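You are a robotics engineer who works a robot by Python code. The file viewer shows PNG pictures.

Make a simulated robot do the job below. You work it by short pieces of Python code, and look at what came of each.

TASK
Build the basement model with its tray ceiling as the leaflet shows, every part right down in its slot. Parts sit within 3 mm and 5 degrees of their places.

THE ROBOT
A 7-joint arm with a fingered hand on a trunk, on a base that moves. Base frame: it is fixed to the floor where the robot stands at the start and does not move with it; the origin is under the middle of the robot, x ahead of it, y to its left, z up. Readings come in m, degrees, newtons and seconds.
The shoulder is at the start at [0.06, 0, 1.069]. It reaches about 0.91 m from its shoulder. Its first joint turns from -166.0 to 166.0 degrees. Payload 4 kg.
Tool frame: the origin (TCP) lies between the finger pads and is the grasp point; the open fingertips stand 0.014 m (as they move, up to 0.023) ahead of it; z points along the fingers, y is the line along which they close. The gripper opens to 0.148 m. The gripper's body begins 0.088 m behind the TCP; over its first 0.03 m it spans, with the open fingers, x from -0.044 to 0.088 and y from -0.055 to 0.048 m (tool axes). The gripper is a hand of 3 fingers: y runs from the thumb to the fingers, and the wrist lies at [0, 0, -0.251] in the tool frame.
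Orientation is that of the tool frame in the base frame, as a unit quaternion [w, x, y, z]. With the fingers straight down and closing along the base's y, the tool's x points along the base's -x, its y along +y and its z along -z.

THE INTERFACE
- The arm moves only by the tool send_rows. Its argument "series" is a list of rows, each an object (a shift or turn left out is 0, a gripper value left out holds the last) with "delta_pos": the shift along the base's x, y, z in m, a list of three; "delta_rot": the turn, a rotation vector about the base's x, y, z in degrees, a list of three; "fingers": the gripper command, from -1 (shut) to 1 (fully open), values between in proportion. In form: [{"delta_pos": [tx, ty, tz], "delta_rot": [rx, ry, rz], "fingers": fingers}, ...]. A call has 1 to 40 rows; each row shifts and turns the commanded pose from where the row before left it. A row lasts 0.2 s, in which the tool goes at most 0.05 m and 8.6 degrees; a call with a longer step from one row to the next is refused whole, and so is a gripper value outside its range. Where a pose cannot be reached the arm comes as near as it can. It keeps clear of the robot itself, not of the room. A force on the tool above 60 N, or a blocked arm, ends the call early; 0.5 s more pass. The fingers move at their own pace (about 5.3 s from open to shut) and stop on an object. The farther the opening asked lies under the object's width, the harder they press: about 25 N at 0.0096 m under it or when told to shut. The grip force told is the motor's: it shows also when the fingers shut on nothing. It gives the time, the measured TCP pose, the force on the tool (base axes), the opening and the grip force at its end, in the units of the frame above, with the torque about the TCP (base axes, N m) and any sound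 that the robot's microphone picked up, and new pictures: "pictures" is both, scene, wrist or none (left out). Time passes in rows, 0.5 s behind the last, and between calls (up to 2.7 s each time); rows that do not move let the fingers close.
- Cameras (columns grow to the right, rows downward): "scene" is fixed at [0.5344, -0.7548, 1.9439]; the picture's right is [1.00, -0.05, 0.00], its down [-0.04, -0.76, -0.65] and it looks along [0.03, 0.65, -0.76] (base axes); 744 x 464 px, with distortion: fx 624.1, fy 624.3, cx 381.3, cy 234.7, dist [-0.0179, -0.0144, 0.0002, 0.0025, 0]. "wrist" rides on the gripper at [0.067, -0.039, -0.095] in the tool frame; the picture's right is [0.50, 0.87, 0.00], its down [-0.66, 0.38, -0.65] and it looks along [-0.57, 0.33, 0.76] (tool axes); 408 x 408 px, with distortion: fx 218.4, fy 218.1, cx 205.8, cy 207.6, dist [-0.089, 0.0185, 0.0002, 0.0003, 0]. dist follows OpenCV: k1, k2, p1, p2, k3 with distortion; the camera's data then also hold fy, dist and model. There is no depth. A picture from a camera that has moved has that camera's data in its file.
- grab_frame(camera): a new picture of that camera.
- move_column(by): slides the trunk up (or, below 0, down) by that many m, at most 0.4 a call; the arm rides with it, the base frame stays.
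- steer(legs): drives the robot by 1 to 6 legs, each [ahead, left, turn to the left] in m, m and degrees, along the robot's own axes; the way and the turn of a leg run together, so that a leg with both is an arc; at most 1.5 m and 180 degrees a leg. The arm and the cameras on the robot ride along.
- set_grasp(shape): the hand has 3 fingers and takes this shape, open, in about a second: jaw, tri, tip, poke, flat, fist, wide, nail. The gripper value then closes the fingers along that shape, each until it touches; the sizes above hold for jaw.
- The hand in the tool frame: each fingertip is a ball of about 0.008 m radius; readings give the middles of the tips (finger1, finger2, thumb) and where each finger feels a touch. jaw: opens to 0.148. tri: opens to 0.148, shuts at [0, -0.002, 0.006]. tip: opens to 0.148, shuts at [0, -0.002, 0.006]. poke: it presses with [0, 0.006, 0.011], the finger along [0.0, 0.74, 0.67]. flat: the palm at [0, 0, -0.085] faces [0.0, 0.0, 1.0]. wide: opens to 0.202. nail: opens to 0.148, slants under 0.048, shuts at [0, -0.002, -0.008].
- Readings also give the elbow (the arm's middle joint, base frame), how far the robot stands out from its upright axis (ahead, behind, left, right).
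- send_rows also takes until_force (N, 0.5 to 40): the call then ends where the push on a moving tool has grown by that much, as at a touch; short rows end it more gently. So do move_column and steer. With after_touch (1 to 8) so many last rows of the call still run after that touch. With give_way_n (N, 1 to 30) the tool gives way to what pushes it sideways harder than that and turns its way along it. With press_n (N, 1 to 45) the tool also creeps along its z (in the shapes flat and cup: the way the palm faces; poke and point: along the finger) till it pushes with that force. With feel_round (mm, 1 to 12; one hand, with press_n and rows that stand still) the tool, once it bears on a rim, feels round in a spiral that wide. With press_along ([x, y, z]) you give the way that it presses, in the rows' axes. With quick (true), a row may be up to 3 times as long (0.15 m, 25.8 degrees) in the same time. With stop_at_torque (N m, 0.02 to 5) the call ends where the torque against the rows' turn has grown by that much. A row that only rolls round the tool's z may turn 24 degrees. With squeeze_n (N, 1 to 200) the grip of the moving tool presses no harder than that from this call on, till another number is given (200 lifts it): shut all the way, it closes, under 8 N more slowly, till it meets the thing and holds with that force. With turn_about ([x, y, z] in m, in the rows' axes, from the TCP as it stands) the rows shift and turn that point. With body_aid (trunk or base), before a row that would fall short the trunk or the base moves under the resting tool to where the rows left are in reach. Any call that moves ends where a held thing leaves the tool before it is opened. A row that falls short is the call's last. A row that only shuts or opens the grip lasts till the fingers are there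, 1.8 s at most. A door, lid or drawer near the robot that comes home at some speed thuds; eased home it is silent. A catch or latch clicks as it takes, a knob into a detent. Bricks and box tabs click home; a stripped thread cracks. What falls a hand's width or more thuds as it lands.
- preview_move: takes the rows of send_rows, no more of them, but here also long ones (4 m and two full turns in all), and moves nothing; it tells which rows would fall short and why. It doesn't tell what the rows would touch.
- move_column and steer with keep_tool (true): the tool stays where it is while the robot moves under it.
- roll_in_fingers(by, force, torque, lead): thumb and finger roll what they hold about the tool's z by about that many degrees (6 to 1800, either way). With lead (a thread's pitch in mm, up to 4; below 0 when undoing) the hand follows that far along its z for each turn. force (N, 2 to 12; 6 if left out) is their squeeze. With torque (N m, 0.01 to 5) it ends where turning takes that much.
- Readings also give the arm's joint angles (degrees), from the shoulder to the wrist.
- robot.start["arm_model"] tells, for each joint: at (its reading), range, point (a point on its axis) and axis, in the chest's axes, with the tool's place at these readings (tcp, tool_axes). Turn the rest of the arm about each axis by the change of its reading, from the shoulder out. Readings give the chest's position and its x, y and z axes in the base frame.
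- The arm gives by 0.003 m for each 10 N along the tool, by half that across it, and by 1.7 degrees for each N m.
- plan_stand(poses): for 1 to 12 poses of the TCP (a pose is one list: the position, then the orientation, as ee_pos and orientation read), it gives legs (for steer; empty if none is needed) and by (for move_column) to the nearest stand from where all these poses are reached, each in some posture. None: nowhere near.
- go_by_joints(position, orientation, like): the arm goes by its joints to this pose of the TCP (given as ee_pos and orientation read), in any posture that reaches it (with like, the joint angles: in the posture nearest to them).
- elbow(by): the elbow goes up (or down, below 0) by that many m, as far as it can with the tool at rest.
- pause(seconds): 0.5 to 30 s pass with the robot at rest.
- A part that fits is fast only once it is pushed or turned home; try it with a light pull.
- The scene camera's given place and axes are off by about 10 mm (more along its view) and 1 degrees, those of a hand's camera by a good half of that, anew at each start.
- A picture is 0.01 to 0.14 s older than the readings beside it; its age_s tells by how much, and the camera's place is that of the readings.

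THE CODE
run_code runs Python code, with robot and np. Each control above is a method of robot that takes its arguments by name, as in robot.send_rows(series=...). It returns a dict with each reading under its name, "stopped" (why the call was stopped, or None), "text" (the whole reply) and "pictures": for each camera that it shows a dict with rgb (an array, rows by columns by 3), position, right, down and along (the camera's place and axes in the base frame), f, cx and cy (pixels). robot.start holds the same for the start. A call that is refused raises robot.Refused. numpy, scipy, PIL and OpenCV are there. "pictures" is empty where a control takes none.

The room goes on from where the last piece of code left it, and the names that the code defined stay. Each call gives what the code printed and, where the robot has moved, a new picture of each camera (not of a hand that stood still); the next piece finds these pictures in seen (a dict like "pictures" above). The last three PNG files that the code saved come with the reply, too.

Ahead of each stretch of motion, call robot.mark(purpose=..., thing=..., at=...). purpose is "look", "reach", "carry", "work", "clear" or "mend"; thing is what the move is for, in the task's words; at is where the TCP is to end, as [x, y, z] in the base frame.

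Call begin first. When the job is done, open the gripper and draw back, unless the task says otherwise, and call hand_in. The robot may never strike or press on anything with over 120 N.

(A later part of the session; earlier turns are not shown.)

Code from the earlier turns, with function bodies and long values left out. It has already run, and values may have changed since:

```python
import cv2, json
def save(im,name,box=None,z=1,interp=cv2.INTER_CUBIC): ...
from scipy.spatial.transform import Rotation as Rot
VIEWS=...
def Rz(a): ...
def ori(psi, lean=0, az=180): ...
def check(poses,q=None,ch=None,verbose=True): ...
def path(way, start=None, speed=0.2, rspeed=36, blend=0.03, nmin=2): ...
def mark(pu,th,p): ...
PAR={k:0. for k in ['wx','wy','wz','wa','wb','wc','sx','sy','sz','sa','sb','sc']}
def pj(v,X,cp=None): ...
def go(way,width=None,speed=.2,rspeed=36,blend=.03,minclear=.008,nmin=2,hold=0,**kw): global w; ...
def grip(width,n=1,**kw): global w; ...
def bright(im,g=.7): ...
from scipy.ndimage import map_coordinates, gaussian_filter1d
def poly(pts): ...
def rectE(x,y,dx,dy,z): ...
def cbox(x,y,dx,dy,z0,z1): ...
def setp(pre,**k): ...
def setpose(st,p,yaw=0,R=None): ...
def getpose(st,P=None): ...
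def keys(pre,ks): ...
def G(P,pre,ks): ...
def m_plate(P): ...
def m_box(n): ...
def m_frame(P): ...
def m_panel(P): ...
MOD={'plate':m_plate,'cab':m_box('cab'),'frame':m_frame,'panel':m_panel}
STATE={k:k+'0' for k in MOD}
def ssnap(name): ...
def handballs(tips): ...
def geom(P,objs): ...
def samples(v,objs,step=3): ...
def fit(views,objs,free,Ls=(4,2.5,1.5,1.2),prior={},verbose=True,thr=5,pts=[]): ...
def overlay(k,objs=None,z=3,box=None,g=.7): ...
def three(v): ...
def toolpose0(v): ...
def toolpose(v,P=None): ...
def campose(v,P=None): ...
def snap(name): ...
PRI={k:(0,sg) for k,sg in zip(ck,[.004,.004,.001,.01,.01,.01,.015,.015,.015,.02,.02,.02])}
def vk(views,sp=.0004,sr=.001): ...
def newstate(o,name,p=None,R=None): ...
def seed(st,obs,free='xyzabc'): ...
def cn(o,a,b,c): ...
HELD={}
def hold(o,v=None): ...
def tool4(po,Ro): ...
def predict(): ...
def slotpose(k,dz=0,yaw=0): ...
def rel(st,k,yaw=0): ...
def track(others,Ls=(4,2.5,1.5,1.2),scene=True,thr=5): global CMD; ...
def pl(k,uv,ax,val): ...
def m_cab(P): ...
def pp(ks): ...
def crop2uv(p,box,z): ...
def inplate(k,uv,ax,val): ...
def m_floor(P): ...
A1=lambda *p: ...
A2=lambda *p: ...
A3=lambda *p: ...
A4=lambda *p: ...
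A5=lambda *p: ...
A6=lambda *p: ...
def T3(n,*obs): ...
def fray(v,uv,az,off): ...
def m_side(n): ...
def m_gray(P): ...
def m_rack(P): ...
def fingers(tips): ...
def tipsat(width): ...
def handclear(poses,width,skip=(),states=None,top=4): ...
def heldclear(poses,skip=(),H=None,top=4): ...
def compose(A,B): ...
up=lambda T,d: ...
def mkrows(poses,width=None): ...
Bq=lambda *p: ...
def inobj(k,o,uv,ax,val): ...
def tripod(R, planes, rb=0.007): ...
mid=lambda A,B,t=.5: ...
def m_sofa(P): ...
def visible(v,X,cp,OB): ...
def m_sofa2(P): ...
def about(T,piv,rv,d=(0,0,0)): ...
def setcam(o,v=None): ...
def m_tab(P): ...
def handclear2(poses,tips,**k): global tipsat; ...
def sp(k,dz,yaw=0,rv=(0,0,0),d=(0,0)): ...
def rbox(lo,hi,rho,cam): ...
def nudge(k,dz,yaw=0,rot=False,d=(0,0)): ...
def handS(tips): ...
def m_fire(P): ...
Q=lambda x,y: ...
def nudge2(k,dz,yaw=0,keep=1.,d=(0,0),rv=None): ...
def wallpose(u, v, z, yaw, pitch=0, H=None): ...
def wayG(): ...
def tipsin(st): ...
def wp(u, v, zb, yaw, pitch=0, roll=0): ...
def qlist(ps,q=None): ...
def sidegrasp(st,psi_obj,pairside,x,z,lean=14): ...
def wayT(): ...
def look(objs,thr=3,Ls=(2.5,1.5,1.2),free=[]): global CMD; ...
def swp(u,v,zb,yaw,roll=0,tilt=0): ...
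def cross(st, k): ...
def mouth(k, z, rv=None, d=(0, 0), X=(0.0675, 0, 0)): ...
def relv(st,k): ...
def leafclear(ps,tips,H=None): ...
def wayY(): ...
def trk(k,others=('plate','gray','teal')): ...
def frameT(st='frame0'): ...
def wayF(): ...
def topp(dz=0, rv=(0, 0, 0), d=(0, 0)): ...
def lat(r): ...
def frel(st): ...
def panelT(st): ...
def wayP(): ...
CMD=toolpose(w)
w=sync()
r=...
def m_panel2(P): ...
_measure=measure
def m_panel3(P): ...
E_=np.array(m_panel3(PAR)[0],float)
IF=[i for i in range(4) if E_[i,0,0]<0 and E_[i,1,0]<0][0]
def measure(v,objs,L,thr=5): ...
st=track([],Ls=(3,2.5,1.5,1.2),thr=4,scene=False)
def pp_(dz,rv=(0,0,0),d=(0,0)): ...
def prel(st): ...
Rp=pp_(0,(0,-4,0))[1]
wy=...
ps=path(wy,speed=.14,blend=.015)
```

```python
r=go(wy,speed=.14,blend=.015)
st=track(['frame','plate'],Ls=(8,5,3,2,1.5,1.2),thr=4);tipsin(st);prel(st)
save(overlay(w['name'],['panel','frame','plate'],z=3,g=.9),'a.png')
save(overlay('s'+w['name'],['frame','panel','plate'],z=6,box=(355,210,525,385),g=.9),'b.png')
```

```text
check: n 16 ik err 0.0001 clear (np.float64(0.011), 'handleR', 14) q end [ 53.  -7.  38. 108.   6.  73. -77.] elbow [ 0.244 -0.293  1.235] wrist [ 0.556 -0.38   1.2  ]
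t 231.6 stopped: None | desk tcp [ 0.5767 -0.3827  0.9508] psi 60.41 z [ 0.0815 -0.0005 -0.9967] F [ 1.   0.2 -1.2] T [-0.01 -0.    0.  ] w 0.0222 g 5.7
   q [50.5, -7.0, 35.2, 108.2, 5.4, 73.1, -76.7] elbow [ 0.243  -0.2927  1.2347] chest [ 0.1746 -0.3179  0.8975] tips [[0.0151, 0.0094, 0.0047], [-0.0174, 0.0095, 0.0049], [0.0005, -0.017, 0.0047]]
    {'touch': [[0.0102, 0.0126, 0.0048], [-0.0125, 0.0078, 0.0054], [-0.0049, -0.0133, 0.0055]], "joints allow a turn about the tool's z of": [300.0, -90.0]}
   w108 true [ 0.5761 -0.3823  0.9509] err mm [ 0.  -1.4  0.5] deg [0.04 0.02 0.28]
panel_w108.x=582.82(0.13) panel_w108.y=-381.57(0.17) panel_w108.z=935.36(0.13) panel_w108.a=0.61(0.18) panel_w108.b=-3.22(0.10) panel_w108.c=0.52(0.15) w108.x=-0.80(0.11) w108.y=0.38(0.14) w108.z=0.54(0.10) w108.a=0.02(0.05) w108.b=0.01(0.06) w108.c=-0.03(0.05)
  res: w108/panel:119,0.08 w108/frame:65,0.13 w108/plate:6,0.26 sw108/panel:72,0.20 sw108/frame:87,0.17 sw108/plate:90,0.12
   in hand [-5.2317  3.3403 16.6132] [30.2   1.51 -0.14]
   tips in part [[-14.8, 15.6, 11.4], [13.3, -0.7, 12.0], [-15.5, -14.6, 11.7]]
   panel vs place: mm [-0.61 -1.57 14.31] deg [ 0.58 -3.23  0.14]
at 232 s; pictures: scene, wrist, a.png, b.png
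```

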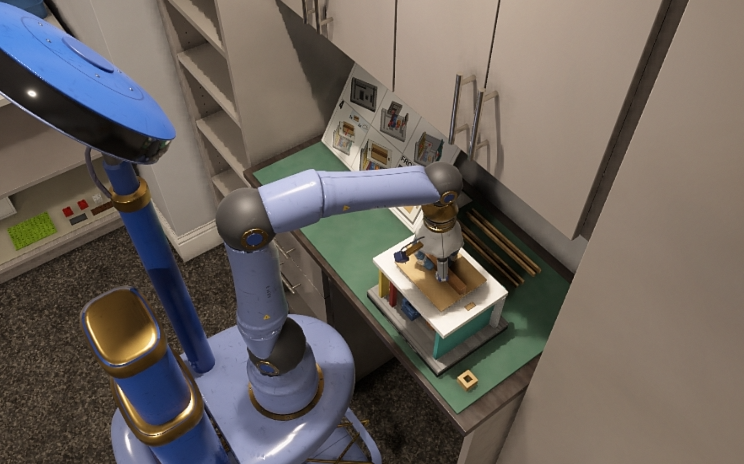

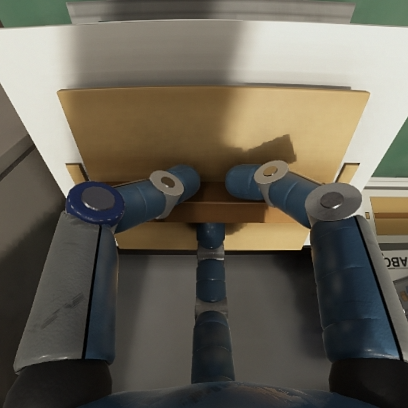

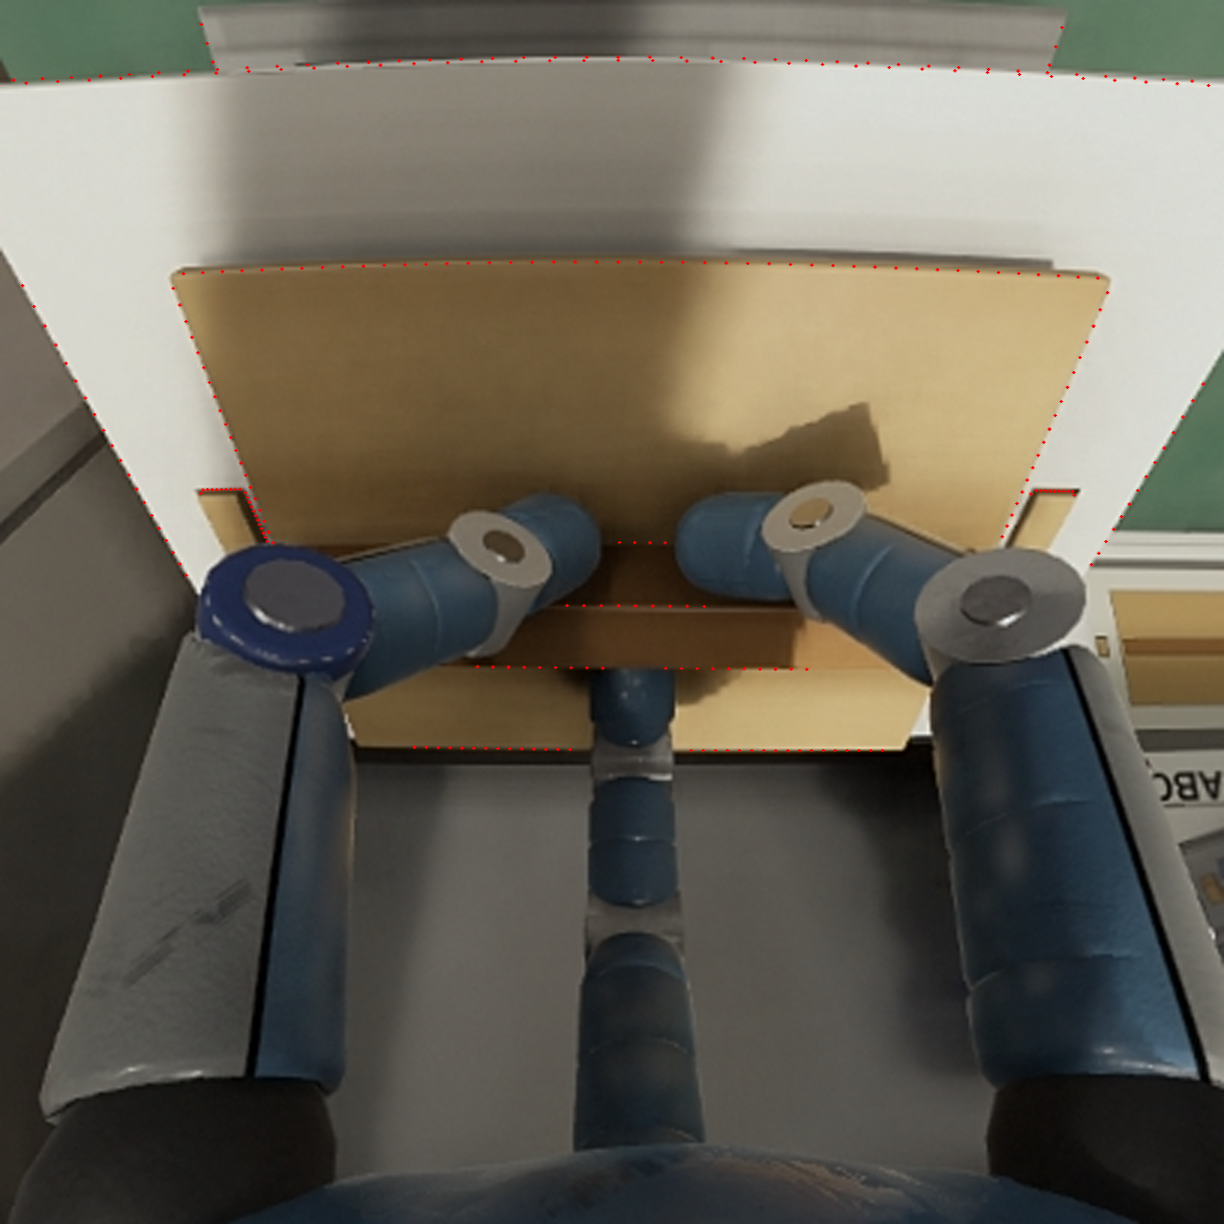

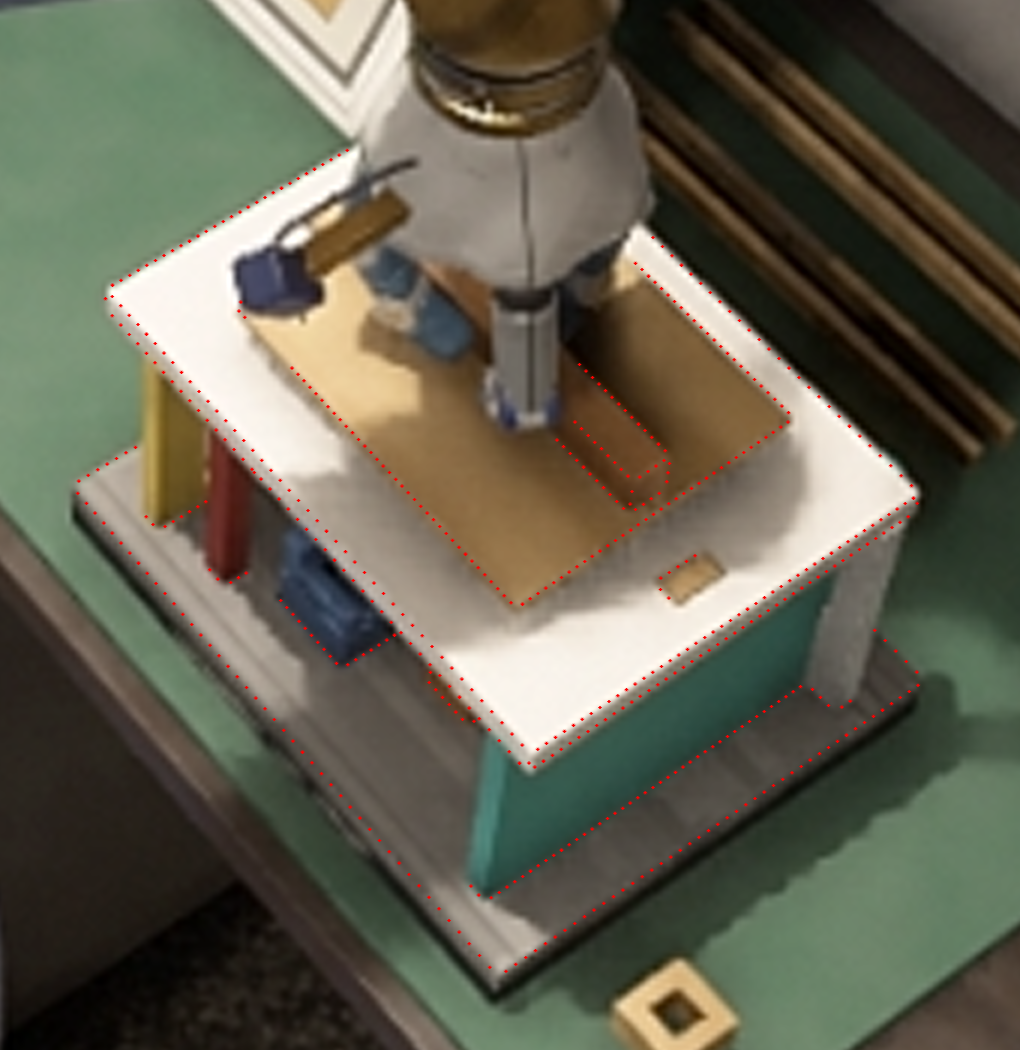

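```python
st=track(['frame','plate'],Ls=(2,1.5,1.2),thr=4,scene=False);d,a=prel(st)
p,R=CMD
r=go([(p+np.array([-d[0],-d[1],10.5-d[2]])/1000,R)],speed=.012,blend=.0003)
st=track(['frame','plate'],Ls=(3,2,1.5,1.2),thr=4,scene=False);d,a=prel(st)
```

```text
panel_w108.x=582.93(0.16) panel_w108.y=-381.52(0.20) panel_w108.z=935.36(0.13) panel_w108.a=0.59(0.21) panel_w108.b=-3.23(0.10) panel_w108.c=0.55(0.17) w108.x=-0.71(0.12) w108.y=0.39(0.15) w108.z=0.55(0.10) w108.a=0.02(0.05) w108.b=0.00(0.06) w108.c=-0.03(0.05)
  res: w108/panel:119,0.08 w108/frame:63,0.11 w108/plate:6,0.25
   in hand [-5.2321  3.3811 16.6178] [30.23  1.5  -0.15]
   panel vs place: mm [-0.5  -1.52 14.31] deg [ 0.56 -3.24  0.17]
check: n 4 ik err 0.0000 clear (np.float64(0.011), 'handleR', 0) q end [ 50.  -7.  35. 109.   5.  72. -76.] elbow [ 0.244 -0.296  1.235] wrist [ 0.556 -0.38   1.197]
t 232.5 stopped: None | desk tcp [ 0.576  -0.3814  0.9468] psi 60.41 z [ 0.0832 -0.0016 -0.9965] F [-0.1  0.3  0.1] T [0.02 0.01 0.  ] w 0.0222 g 6.2
   q [50.3, -7.0, 35.3, 109.0, 5.4, 72.3, -76.4] elbow [ 0.2432 -0.2968  1.2352] chest [ 0.1745 -0.3178  0.8975] tips [[0.0151, 0.0094, 0.0047], [-0.0174, 0.0095, 0.0049], [0.0005, -0.017, 0.0047]]
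    {'touch': [[0.0097, 0.0115, 0.0051], [-0.0116, 0.0067, 0.0049], [-0.0051, -0.014, 0.0042]], "joints allow a turn about the tool's z of": [300.0, -90.0]}
   w109 true [ 0.5759 -0.3806  0.9473] err mm [-0.  -0.3 -0.3] deg [-0.02 -0.08 -0.01]
panel_w109.x=582.97(0.13) panel_w109.y=-380.09(0.19) panel_w109.z=931.42(0.12) panel_w109.a=0.44(0.19) panel_w109.b=-3.35(0.10) panel_w109.c=0.48(0.14) w109.x=-0.44(0.10) w109.y=0.14(0.15) w109.z=0.17(0.09) w109.a=0.00(0.05) w109.b=0.01(0.05) w109.c=0.01(0.05)
  res: w109/panel:119,0.06 w109/frame:72,0.12 w109/plate:6,0.28
   in hand [-5.1921  3.444  16.5868] [30.17  1.39 -0.25]
   panel vs place: mm [-0.45 -0.08 10.37] deg [ 0.41 -3.36  0.11]
at 233 s; pictures: scene, wrist
```

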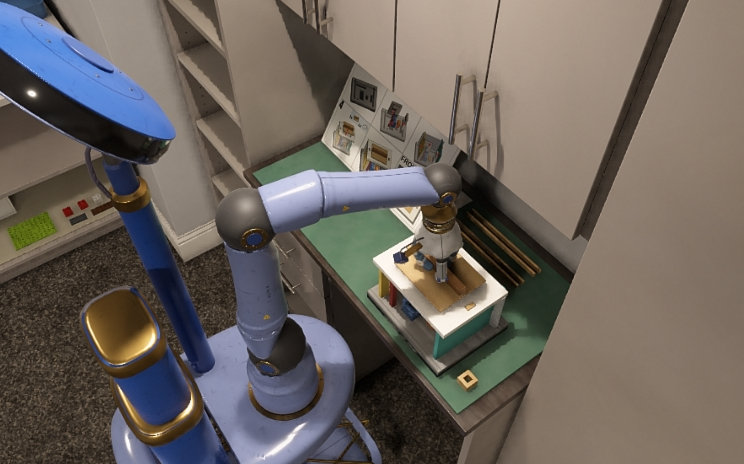

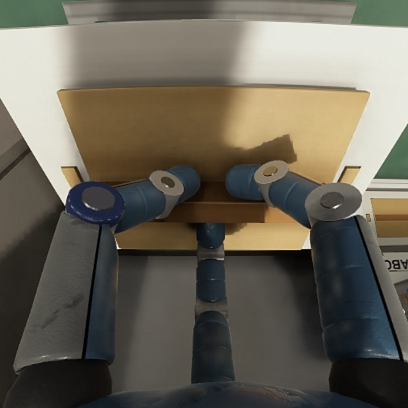

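```python
p,R=CMD
r=go([(p+[.0001,0,-.0055],R),tool4(*pp_(.001,(0,-1.6,0),(-.0003,0))),tool4(*pp_(-.002,(0,-1.4,0),(-.0002,0)))],speed=.01,rspeed=4,blend=.0003,until_force=4)
st=track(['frame','plate'],Ls=(6,4,2.5,1.5,1.2),thr=4,scene=False);d,a=prel(st);tipsin(st)
save(overlay(w['name'],['panel','frame','plate'],z=3,g=.9),'a.png')
```

```text
check: n 9 ik err 0.0001 clear (np.float64(0.014), 'cupboard', 6) q end [ 50.  -5.  37. 109.   3.  72. -74.] elbow [ 0.251 -0.304  1.236] wrist [ 0.564 -0.378  1.186]
t 235.3 stopped: stopped in row 9: the force on the tool changed by as much as was asked; the commanded pose now lies on the row's line, as far along as the tool got | desk tcp [ 0.5764 -0.3791  0.9373] psi 60.24 z [ 0.0535 -0.0045 -0.9986] F [ 0.4  0.2 -0.8] T [-0.01  0.01  0.01] w 0.022 g 5.7
   q [49.7, -5.3, 36.2, 109.2, 3.7, 72.1, -74.5] elbow [ 0.2482 -0.3018  1.2355] chest [ 0.1745 -0.3179  0.8975] tips [[0.0155, 0.0089, 0.0046], [-0.0174, 0.0091, 0.005], [0.0004, -0.0165, 0.0049]]
    {'touch': [[0.0096, 0.0124, 0.005], [-0.0122, 0.0069, 0.0052], [-0.0048, -0.0138, 0.0052]], "joints allow a turn about the tool's z of": [300.0, -100.0], 'stopped in row 9': "the force on the tool changed by as much as was asked; the commanded pose now lies on the row's line, as far along as the tool got"}
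   w110 true [ 0.5762 -0.3793  0.937 ] err mm [-0.1  1.   1.7] deg [ 0.2  -0.31  0.06]
panel_w110.x=583.13(0.11) panel_w110.y=-379.42(0.20) panel_w110.z=921.56(0.12) panel_w110.a=-0.13(0.20) panel_w110.b=-0.07(0.09) panel_w110.c=0.55(0.14) w110.x=-0.06(0.07) w110.y=-0.05(0.15) w110.z=0.52(0.09) w110.a=-0.01(0.05) w110.b=-0.04(0.04) w110.c=-0.02(0.04)
  res: w110/panel:122,0.07 w110/frame:84,0.14 w110/plate:27,0.15
   in hand [-5.3579  3.053  16.2951] [30.36  2.68 -1.36]
   panel vs place: mm [-0.28  0.58  0.51] deg [-0.13 -0.07  0.19]
   tips in part [[-15.6, 15.6, 10.8], [12.8, -0.8, 12.0], [-15.4, -13.9, 10.6]]
at 235 s; pictures: scene, wrist, a.png
```

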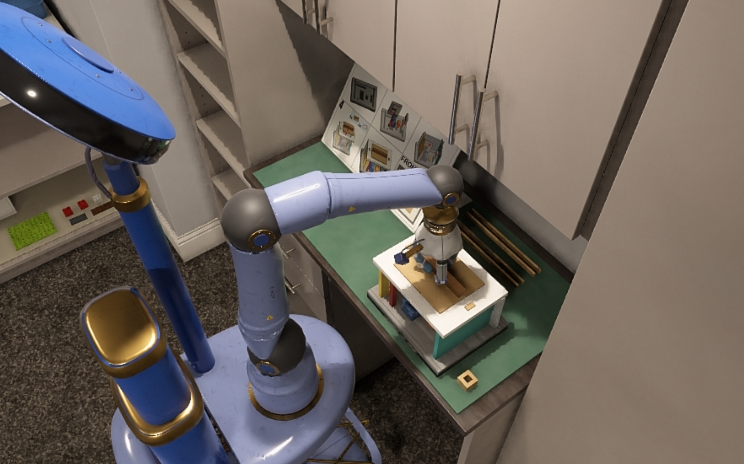

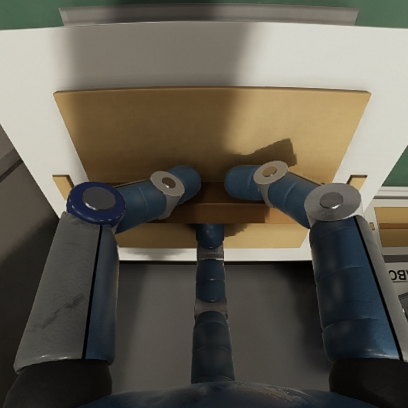

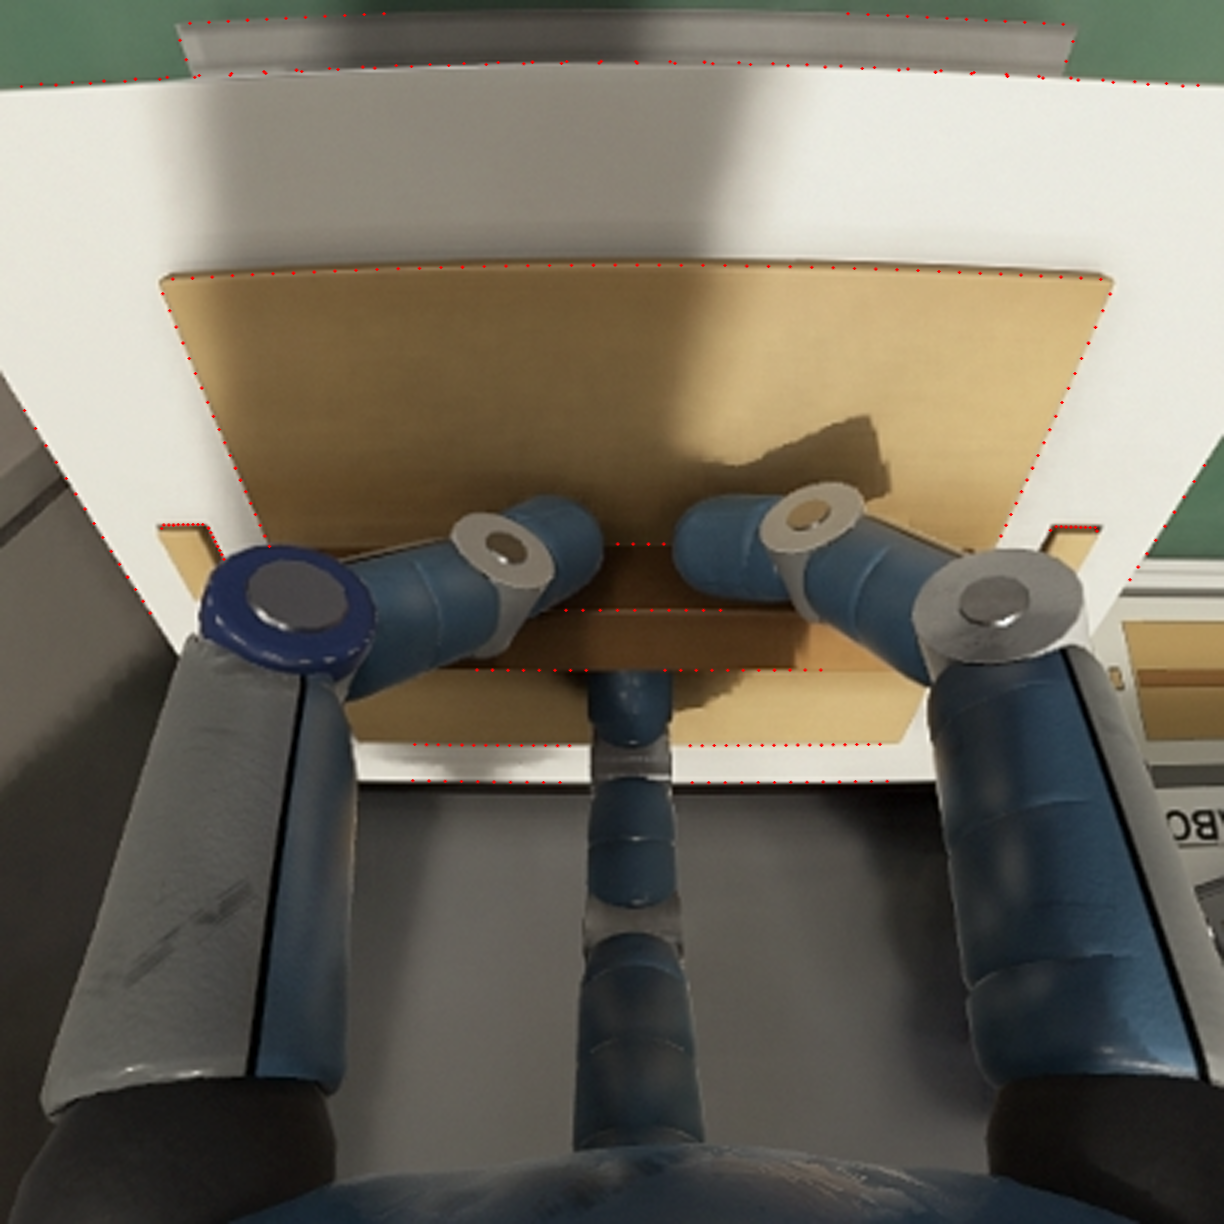

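```python
newstate('panel','panelF');HELD.clear()
def wayE():
    p,R=CMD
    return [(p+[0,0,.010],ori(60.3,8)),(p+[0,0,.028],ori(60.3,14)),([.52,-.379,.985],ori(60.3,14)),([.43,-.375,.975],ori(60.3,12))]
ps=path(wayE(),speed=.12,rspeed=24,blend=.006);c,e,q=check(ps);handclear(ps,.044,top=4);handclear(ps[4:],.1,top=3);qlist(ps)
if c>.01:
    mark('clear','wooden ceiling panel',np.array(wayE()[-1][0]));r=grip(.044,n=0)
    r=go(wayE(),width={4:.10},speed=.12,rspeed=24,blend=.006,hold=3)
    ssnap('s'+w['name'])
    save(bright(w['rgb'],.6),'a.png',z=3)
    save(overlay('s'+w['name'],['frame','panel','plate','teal','yel','gray','post'],z=6,box=(355,210,525,385),g=.9),'b.png')
```

```text
check: n 11 ik err 0.0000 clear (np.float64(0.018), 'cupboard', 0) q end [ 48. -38.  12. 128.  15.  80. -99.] elbow [ 0.12  -0.179  1.185] wrist [ 0.378 -0.375  1.22 ]
   hand clear mm [('panel', (3.5, 0, 23)), ('frame', (24.4, 0, 71)), ('cab', (41.9, 0, 47)), ('gray', (49.0, 0, 47))]
   hand clear mm [('panel', (36.0, 0, 71)), ('frame', (39.8, 0, 71)), ('post', (51.9, 0, 23))]
0 [ 0.576 -0.379  0.94 ] [ 50.  -7.  36. 110.   5.  71. -76.] el [ 0.24 -0.3   1.24] reach 0.439 0.018 cupboard e0.0000
1 [ 0.576 -0.379  0.948] [ 50. -10.  34. 112.   8.  69. -79.] el [ 0.23 -0.28  1.23] reach 0.432 0.020 handleR e0.0000
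2 [ 0.576 -0.379  0.961] [ 50. -14.  31. 113.  12.  67. -83.] el [ 0.22 -0.27  1.23] reach 0.426 0.024 handleR e0.0000
3 [ 0.562 -0.379  0.97 ] [ 50. -18.  28. 115.  14.  68. -86.] el [ 0.2  -0.25  1.23] reach 0.418 0.036 handleR e0.0000
4 [ 0.541 -0.379  0.978] [ 50. -21.  26. 116.  16.  71. -89.] el [ 0.19 -0.24  1.22] reach 0.411 0.052 handleR e0.0000
5 [ 0.521 -0.379  0.984] [ 50. -25.  23. 118.  16.  73. -91.] el [ 0.17 -0.22  1.22] reach 0.404 0.070 handleR e0.0000
6 [ 0.499 -0.378  0.983] [ 49. -28.  20. 120.  17.  75. -93.] el [ 0.16 -0.21  1.21] reach 0.392 0.090 handleR e0.0000
7 [ 0.477 -0.377  0.98 ] [ 49. -31.  18. 123.  17.  77. -95.] el [ 0.15 -0.2   1.2 ] reach 0.381 0.110 handleR e0.0000
8 [ 0.456 -0.376  0.978] [ 49. -34.  15. 125.  16.  78. -97.] el [ 0.13 -0.19  1.2 ] reach 0.370 0.129 handleR e0.0000
9 [ 0.437 -0.375  0.976] [ 48. -37.  13. 127.  15.  80. -99.] el [ 0.12 -0.18  1.19] reach 0.361 0.147 handleR e0.0000
10 [ 0.43  -0.375  0.975] [ 48. -38.  12. 128.  15.  80. -99.] el [ 0.12 -0.18  1.18] reach 0.358 0.153 handleR e0.0000
t 236.8 stopped: None | desk tcp [ 0.5753 -0.3794  0.9382] psi 60.24 z [ 0.0507 -0.0052 -0.9987] F [ 0.6 -1.1  1.9] T [ 0.    0.06 -0.01] w 0.0431 g 0.0
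   q [49.7, -5.3, 36.2, 109.1, 3.7, 72.2, -74.4] elbow [ 0.2482 -0.3018  1.2355] chest [ 0.1745 -0.3179  0.8975] tips [[0.0251, 0.0149, 0.0064], [-0.0265, 0.0148, 0.0055], [-0.0008, -0.0305, 0.006]]
    {'mean force': [0.02, -0.16, 0.79], 'touch': [[0.027, 0.0099, 0.0148], None, [0.0047, -0.033, 0.0145]], "joints allow a turn about the tool's z of": [300.0, -100.0]}
   w111 true [ 0.5759 -0.3796  0.9382]
check: n 14 ik err 0.0000 clear (np.float64(0.017), 'cupboard', 0) q end [ 48. -38.  12. 128.  15.  80. -99.] elbow [ 0.12  -0.179  1.185] wrist [ 0.378 -0.375  1.22 ]
t 240.4 stopped: None | desk tcp [ 0.4312 -0.3754  0.9743] psi 60.72 z [ 0.1999 -0.0008 -0.9798] F [ 0.6 -0.9 -0.5] T [-0.04  0.01  0.  ] w 0.098 g 0.0
   q [73.3, -42.9, 22.8, 127.4, 24.8, 86.4, -115.3] elbow [ 0.1883 -0.1182  1.1663] chest [ 0.1745 -0.3178  0.8975] tips [[0.0498, 0.029, 0.0056], [-0.0504, 0.0289, 0.006], [-0.0002, -0.0581, 0.0064]]
    {'mean force': [-0.32, 0.07, 0.05], "joints allow a turn about the tool's z of": [330.0, 0.0]}
   w112 true [ 0.4311 -0.3753  0.9743] err mm [ 1.1 -0.3 -0.7] deg [ 0.02  0.43 -0.09]
at 240 s; pictures: scene, wrist, a.png, b.png
```

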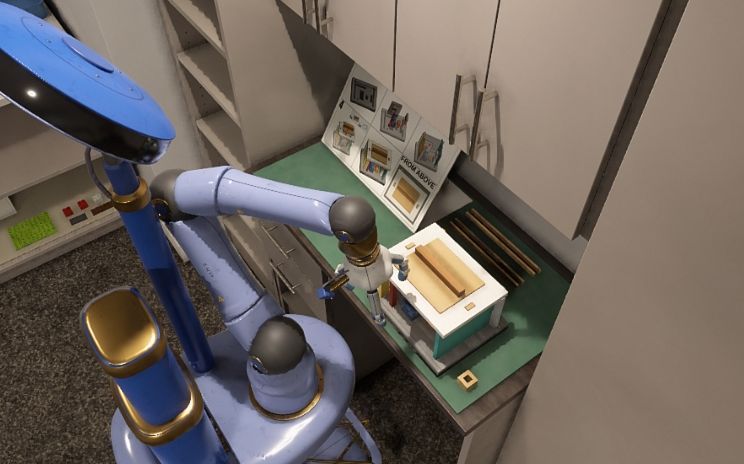

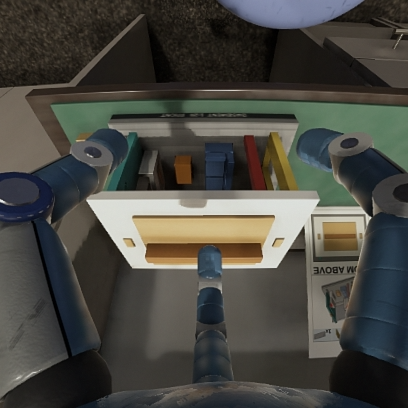

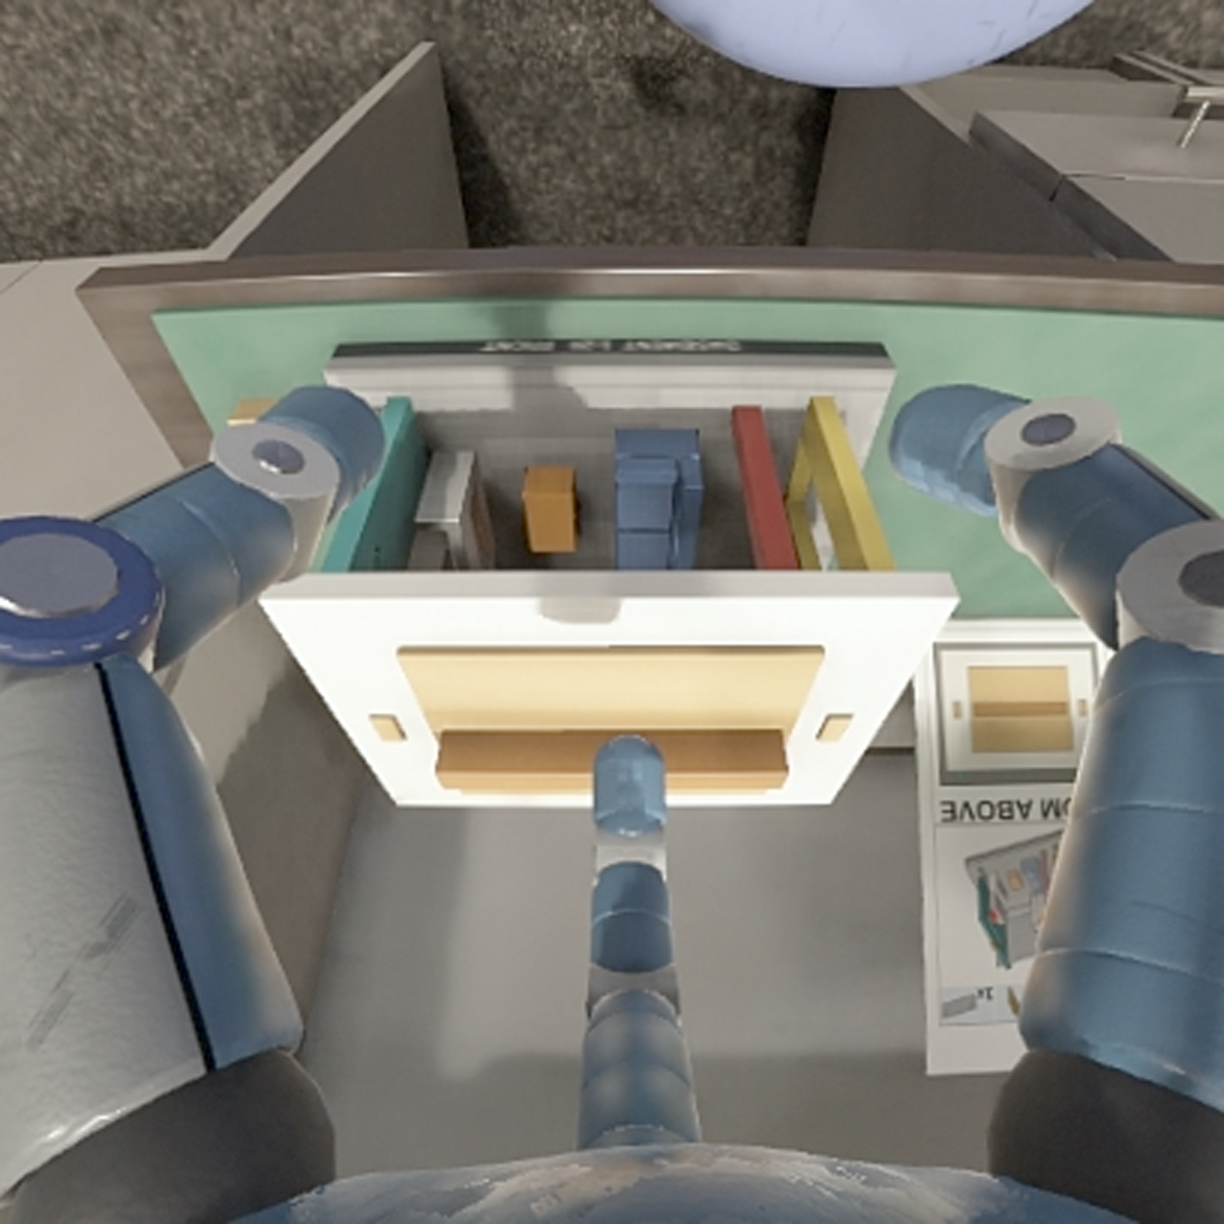

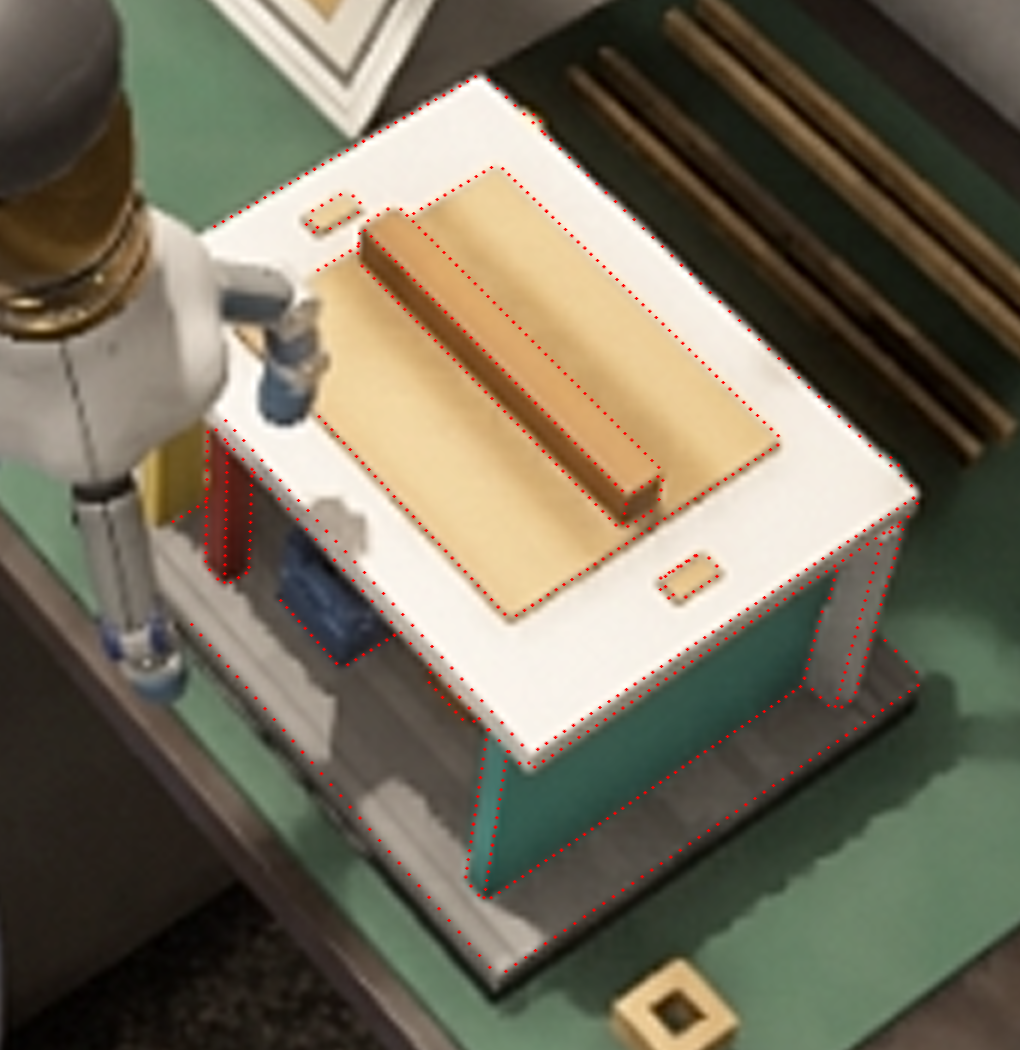

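```python
n=w['name'];look(['plate','teal','yel','frame'],thr=4)
fit([n,'s'+n],['frame','panel','plate'],keys('frameF','xyzabc')+keys('panelF','xyzabc'),Ls=(2,1.5,1.2),prior=PRI,thr=4);frel('frameF');prel('panelF')
for o,k,vs in [('post','s_post',[n,'s'+n,'sw102']),('sofa','s_sofa',[n,'w81','w73','sw90']),('tab','s_tab',[n,'w77','sw90']),('fire','s_fire',[n,'w77','w86','w63']),('cab','s_cab',['w100','w99','w81','w86','sw90']),('yel','s_L',[n,'s'+n,'sw90']),('teal','s_R',[n,'s'+n,'w81','sw90'])]:
    try:
        fit(vs,[o],keys(STATE[o],'xyzabc'),Ls=(2,1.5,1.2),prior=PRI,thr=4,verbose=False);rel(STATE[o],k)
    except Exception as e: print(o,repr(e))
save(overlay(n,['frame','panel','plate','teal','yel','post','sofa','tab','fire'],z=5,box=(80,100,330,280),g=.6)[::-1,::-1].copy(),'a.png')
save(bright(VIEWS['w90']['rgb'],.8)[280:390,80:330][::-1,::-1].copy(),'b.png',z=5)
```

```text
w112.x=0.08(0.13) w112.y=0.11(0.18) w112.z=0.25(0.13) w112.a=0.06(0.04) w112.b=-0.03(0.04) w112.c=-0.03(0.04)
  res: w112/plate:120,0.18 w112/teal:32,0.15 w112/yel:84,0.17 w112/frame:182,0.14 sw112/plate:78,0.15 sw112/teal:28,0.18 sw112/yel:7,0.26 sw112/frame:102,0.15
frameF.x=583.27(0.19) frameF.y=-380.25(0.23) frameF.z=917.09(0.13) frameF.a=-0.10(0.12) frameF.b=-0.06(0.07) frameF.c=0.49(0.13) panelF.x=583.37(0.29) panelF.y=-380.14(0.22) panelF.z=921.87(0.21) panelF.a=0.20(0.21) panelF.b=-0.10(0.19) panelF.c=0.77(0.28)
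  res: w112/frame:184,0.11 w112/panel:140,0.09 w112/plate:120,0.18 sw112/frame:104,0.17 sw112/panel:129,0.26 sw112/plate:78,0.15
   frame vs place: mm [-0.32  0.48  1.02] deg [-0.1  -0.06  0.2 ]
     left hole [-0.64  0.46  0.86]
     right hole [0.03 0.46 1.19]
   panel vs place: mm [0.1  0.11 0.78] deg [ 0.2  -0.1   0.28]
   postF vs slot: mm [-0.5   0.26 -9.6 ] deg [ 0.27  0.05 -1.88]
   sofaF vs slot: mm [  0.88  -1.73 -10.97] deg [-3.11  2.21 89.48]
   tabF vs slot: mm [-0.16 -0.06 -9.76] deg [ 0.12 -1.28 -0.94]
   fireF vs slot: mm [ 0.6  -0.74 -9.62] deg [-0.28 -0.05 -0.2 ]
   cabF vs slot: mm [ -1.2   -0.62 -10.17] deg [-0.32  0.89 -0.17]
   yelF vs slot: mm [ -0.16   0.47 -10.04] deg [-0.14 -0.04  0.2 ]
   tealG vs slot: mm [-0.32  0.27 -9.57] deg [-0.12 -0.04  0.08]
at 240 s; pictures: a.png, b.png
```

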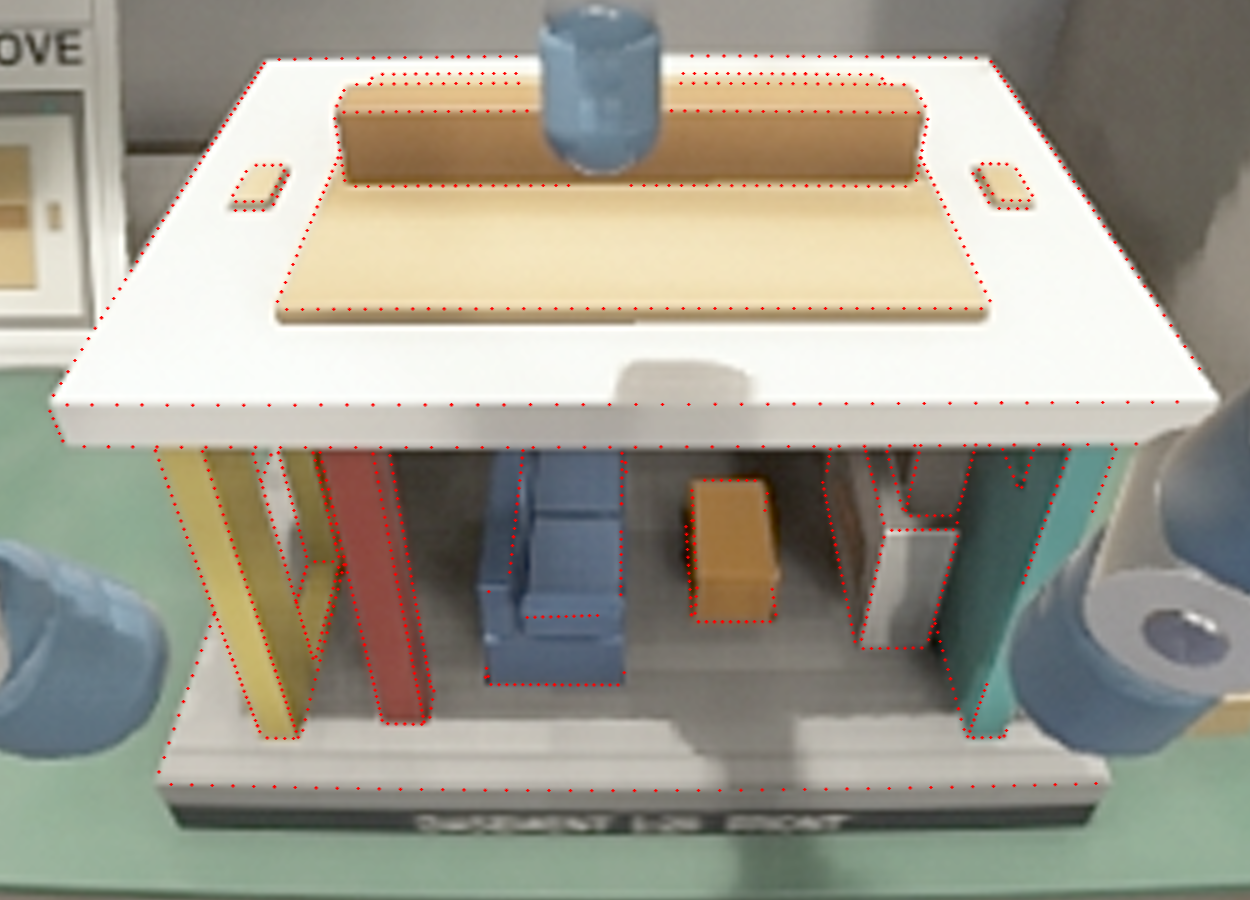

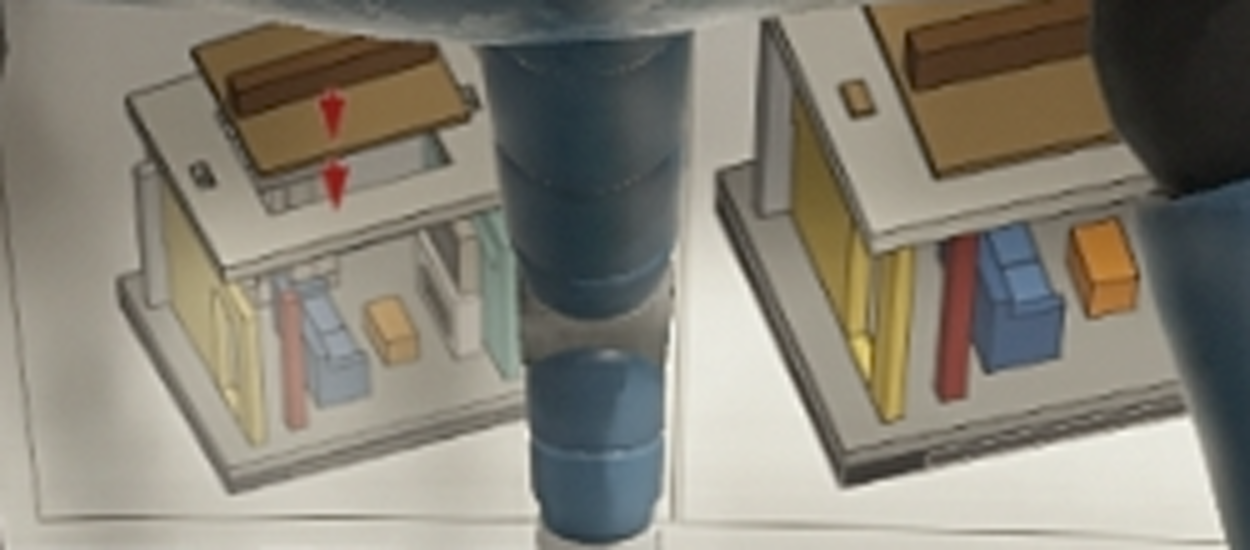

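```python
print({k:round(v,4) for k,v in PAR.items() if k.startswith(('sofa.','s_sofa'))})
p,R=slotpose('s_sofa',0);hx,hy=(PAR['s_sofa.dx']-.001)/2,(PAR['s_sofa.dy']-.001)/2
ims=[]
for k in (n,'w73','w51'):
    v=VIEWS[k];cp=campose(v);c=pj(v,p+[0,0,.012],cp)[0];z=8;x0,y0=int(np.clip(c[0]-55,0,298)),int(np.clip(c[1]-60,0,288))
    im=cv2.resize(bright(v['rgb'],.5)[y0:y0+120,x0:x0+110],None,fx=z,fy=z,interpolation=cv2.INTER_CUBIC)
    X=[[sx*hx,sy*hy,h] for sx in(-1,1) for sy in(-1,1) for h in np.arange(0,.031,.003)]+[[-hx,y,h] for y in np.linspace(-hy,hy,14) for h in(0,.016)]
    for u in (pj(v,p+np.array(X)@R.T,cp)-[x0,y0]+.5)*z-.5: cv2.circle(im,(int(round(u[0])),int(round(u[1]))),2,(255,0,0),-1)
    ims.append(im)
save(ims[0][::-1,::-1].copy(),'a.png');save(np.hstack(ims[1:]),'b.png')
```

```text
{'s_sofa.x': -0.025, 's_sofa.y': 0.022, 's_sofa.dx': 0.085, 's_sofa.dy': 0.039, 'sofa.dx': 0.038, 'sofa.dy': 0.084, 'sofa.h': 0.051, 'sofa.t': 0.0102, 'sofa.hs': 0.032, 'sofa.ha': 0.04, 'sofa.ta': 0.007, 'sofa.e': 0.0002, 'sofa.xc': -0.019, 'sofa.zb': 0.001}
at 240 s; pictures: a.png, b.png
```

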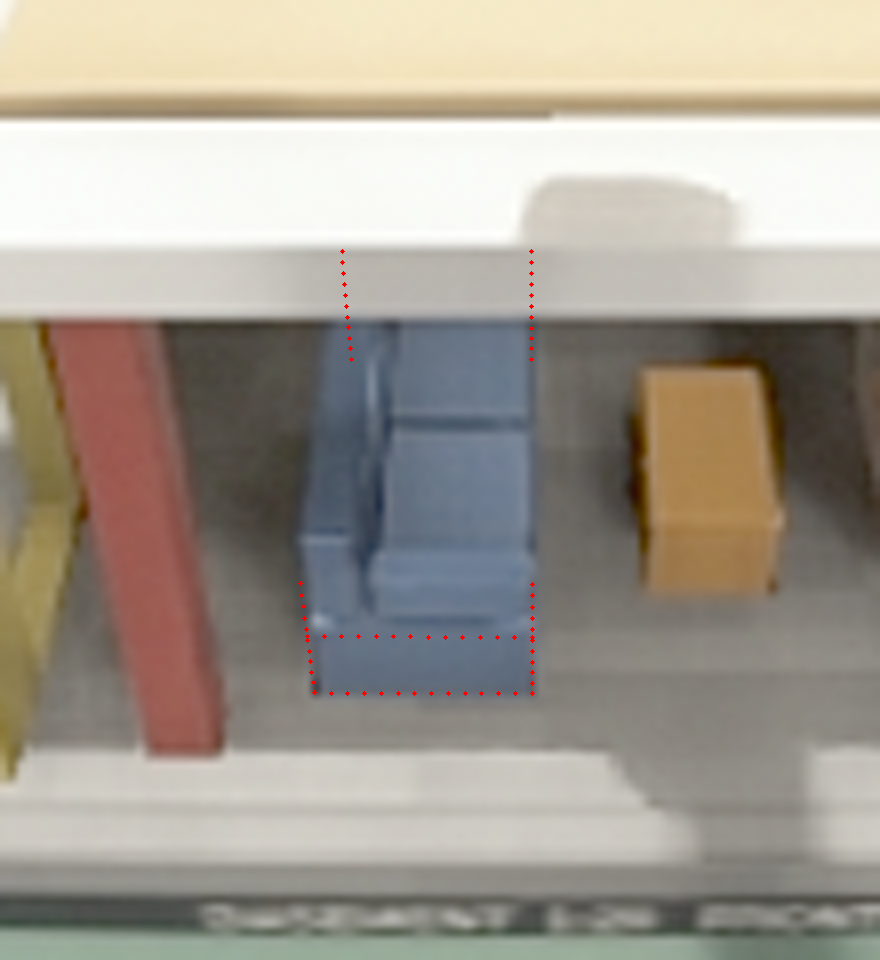

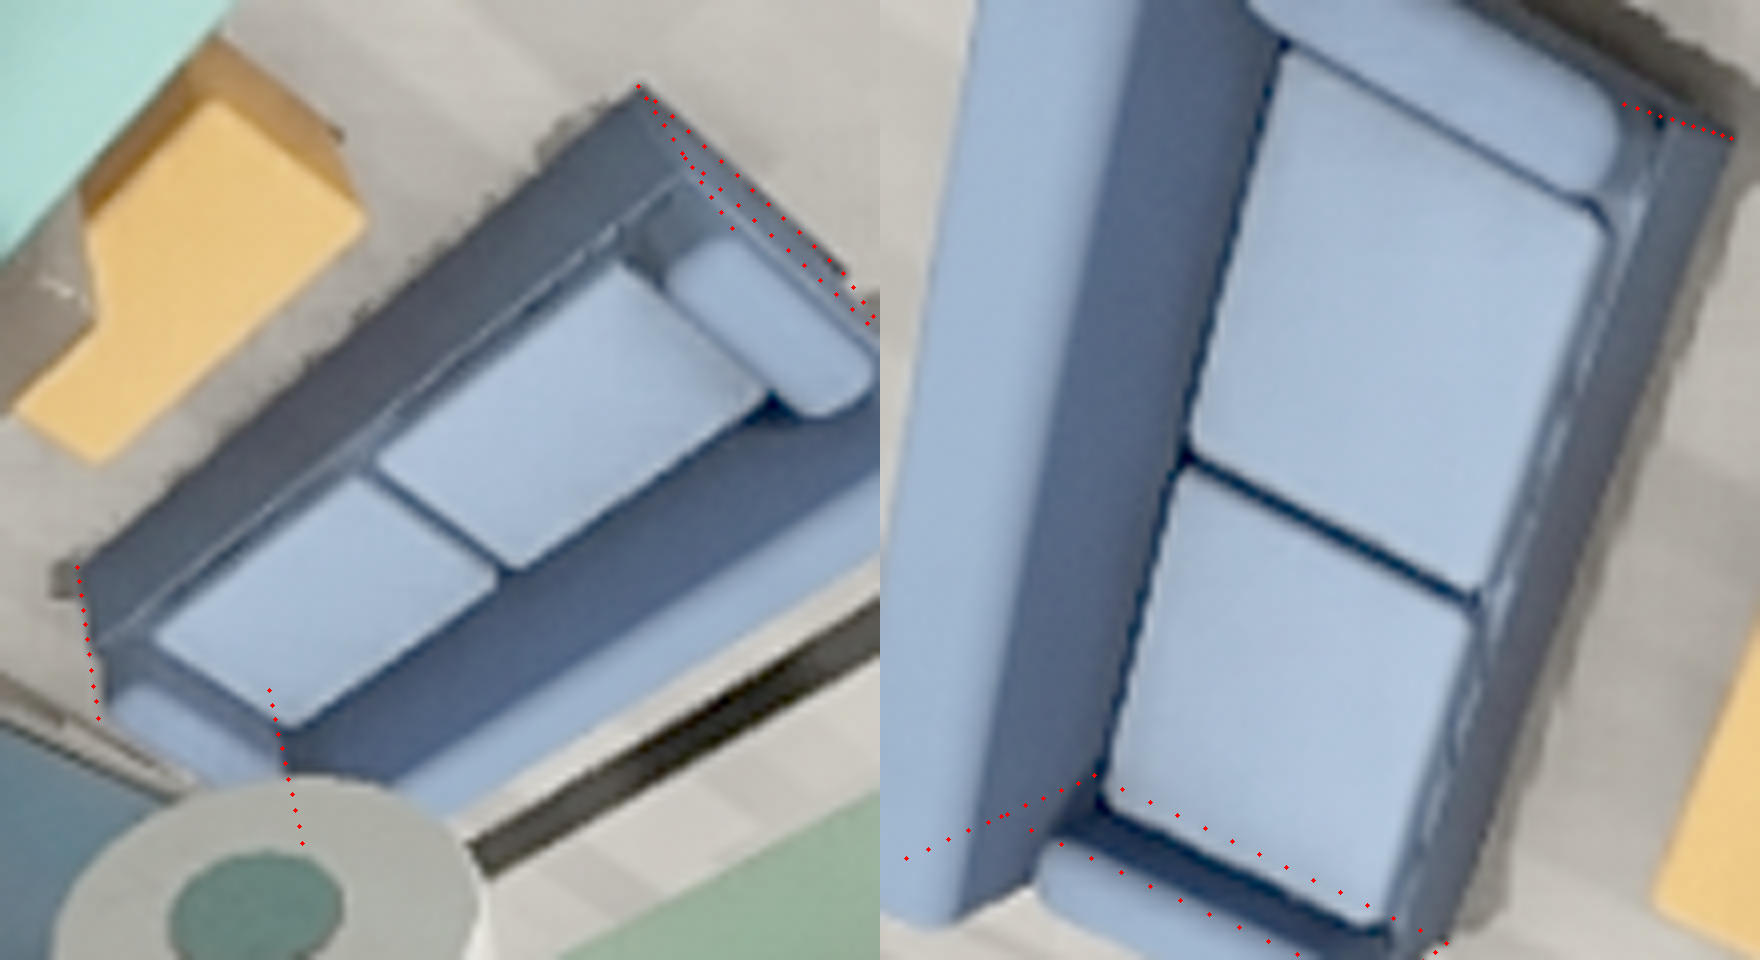

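Request:
hand_in()

```text
Handed in.
```

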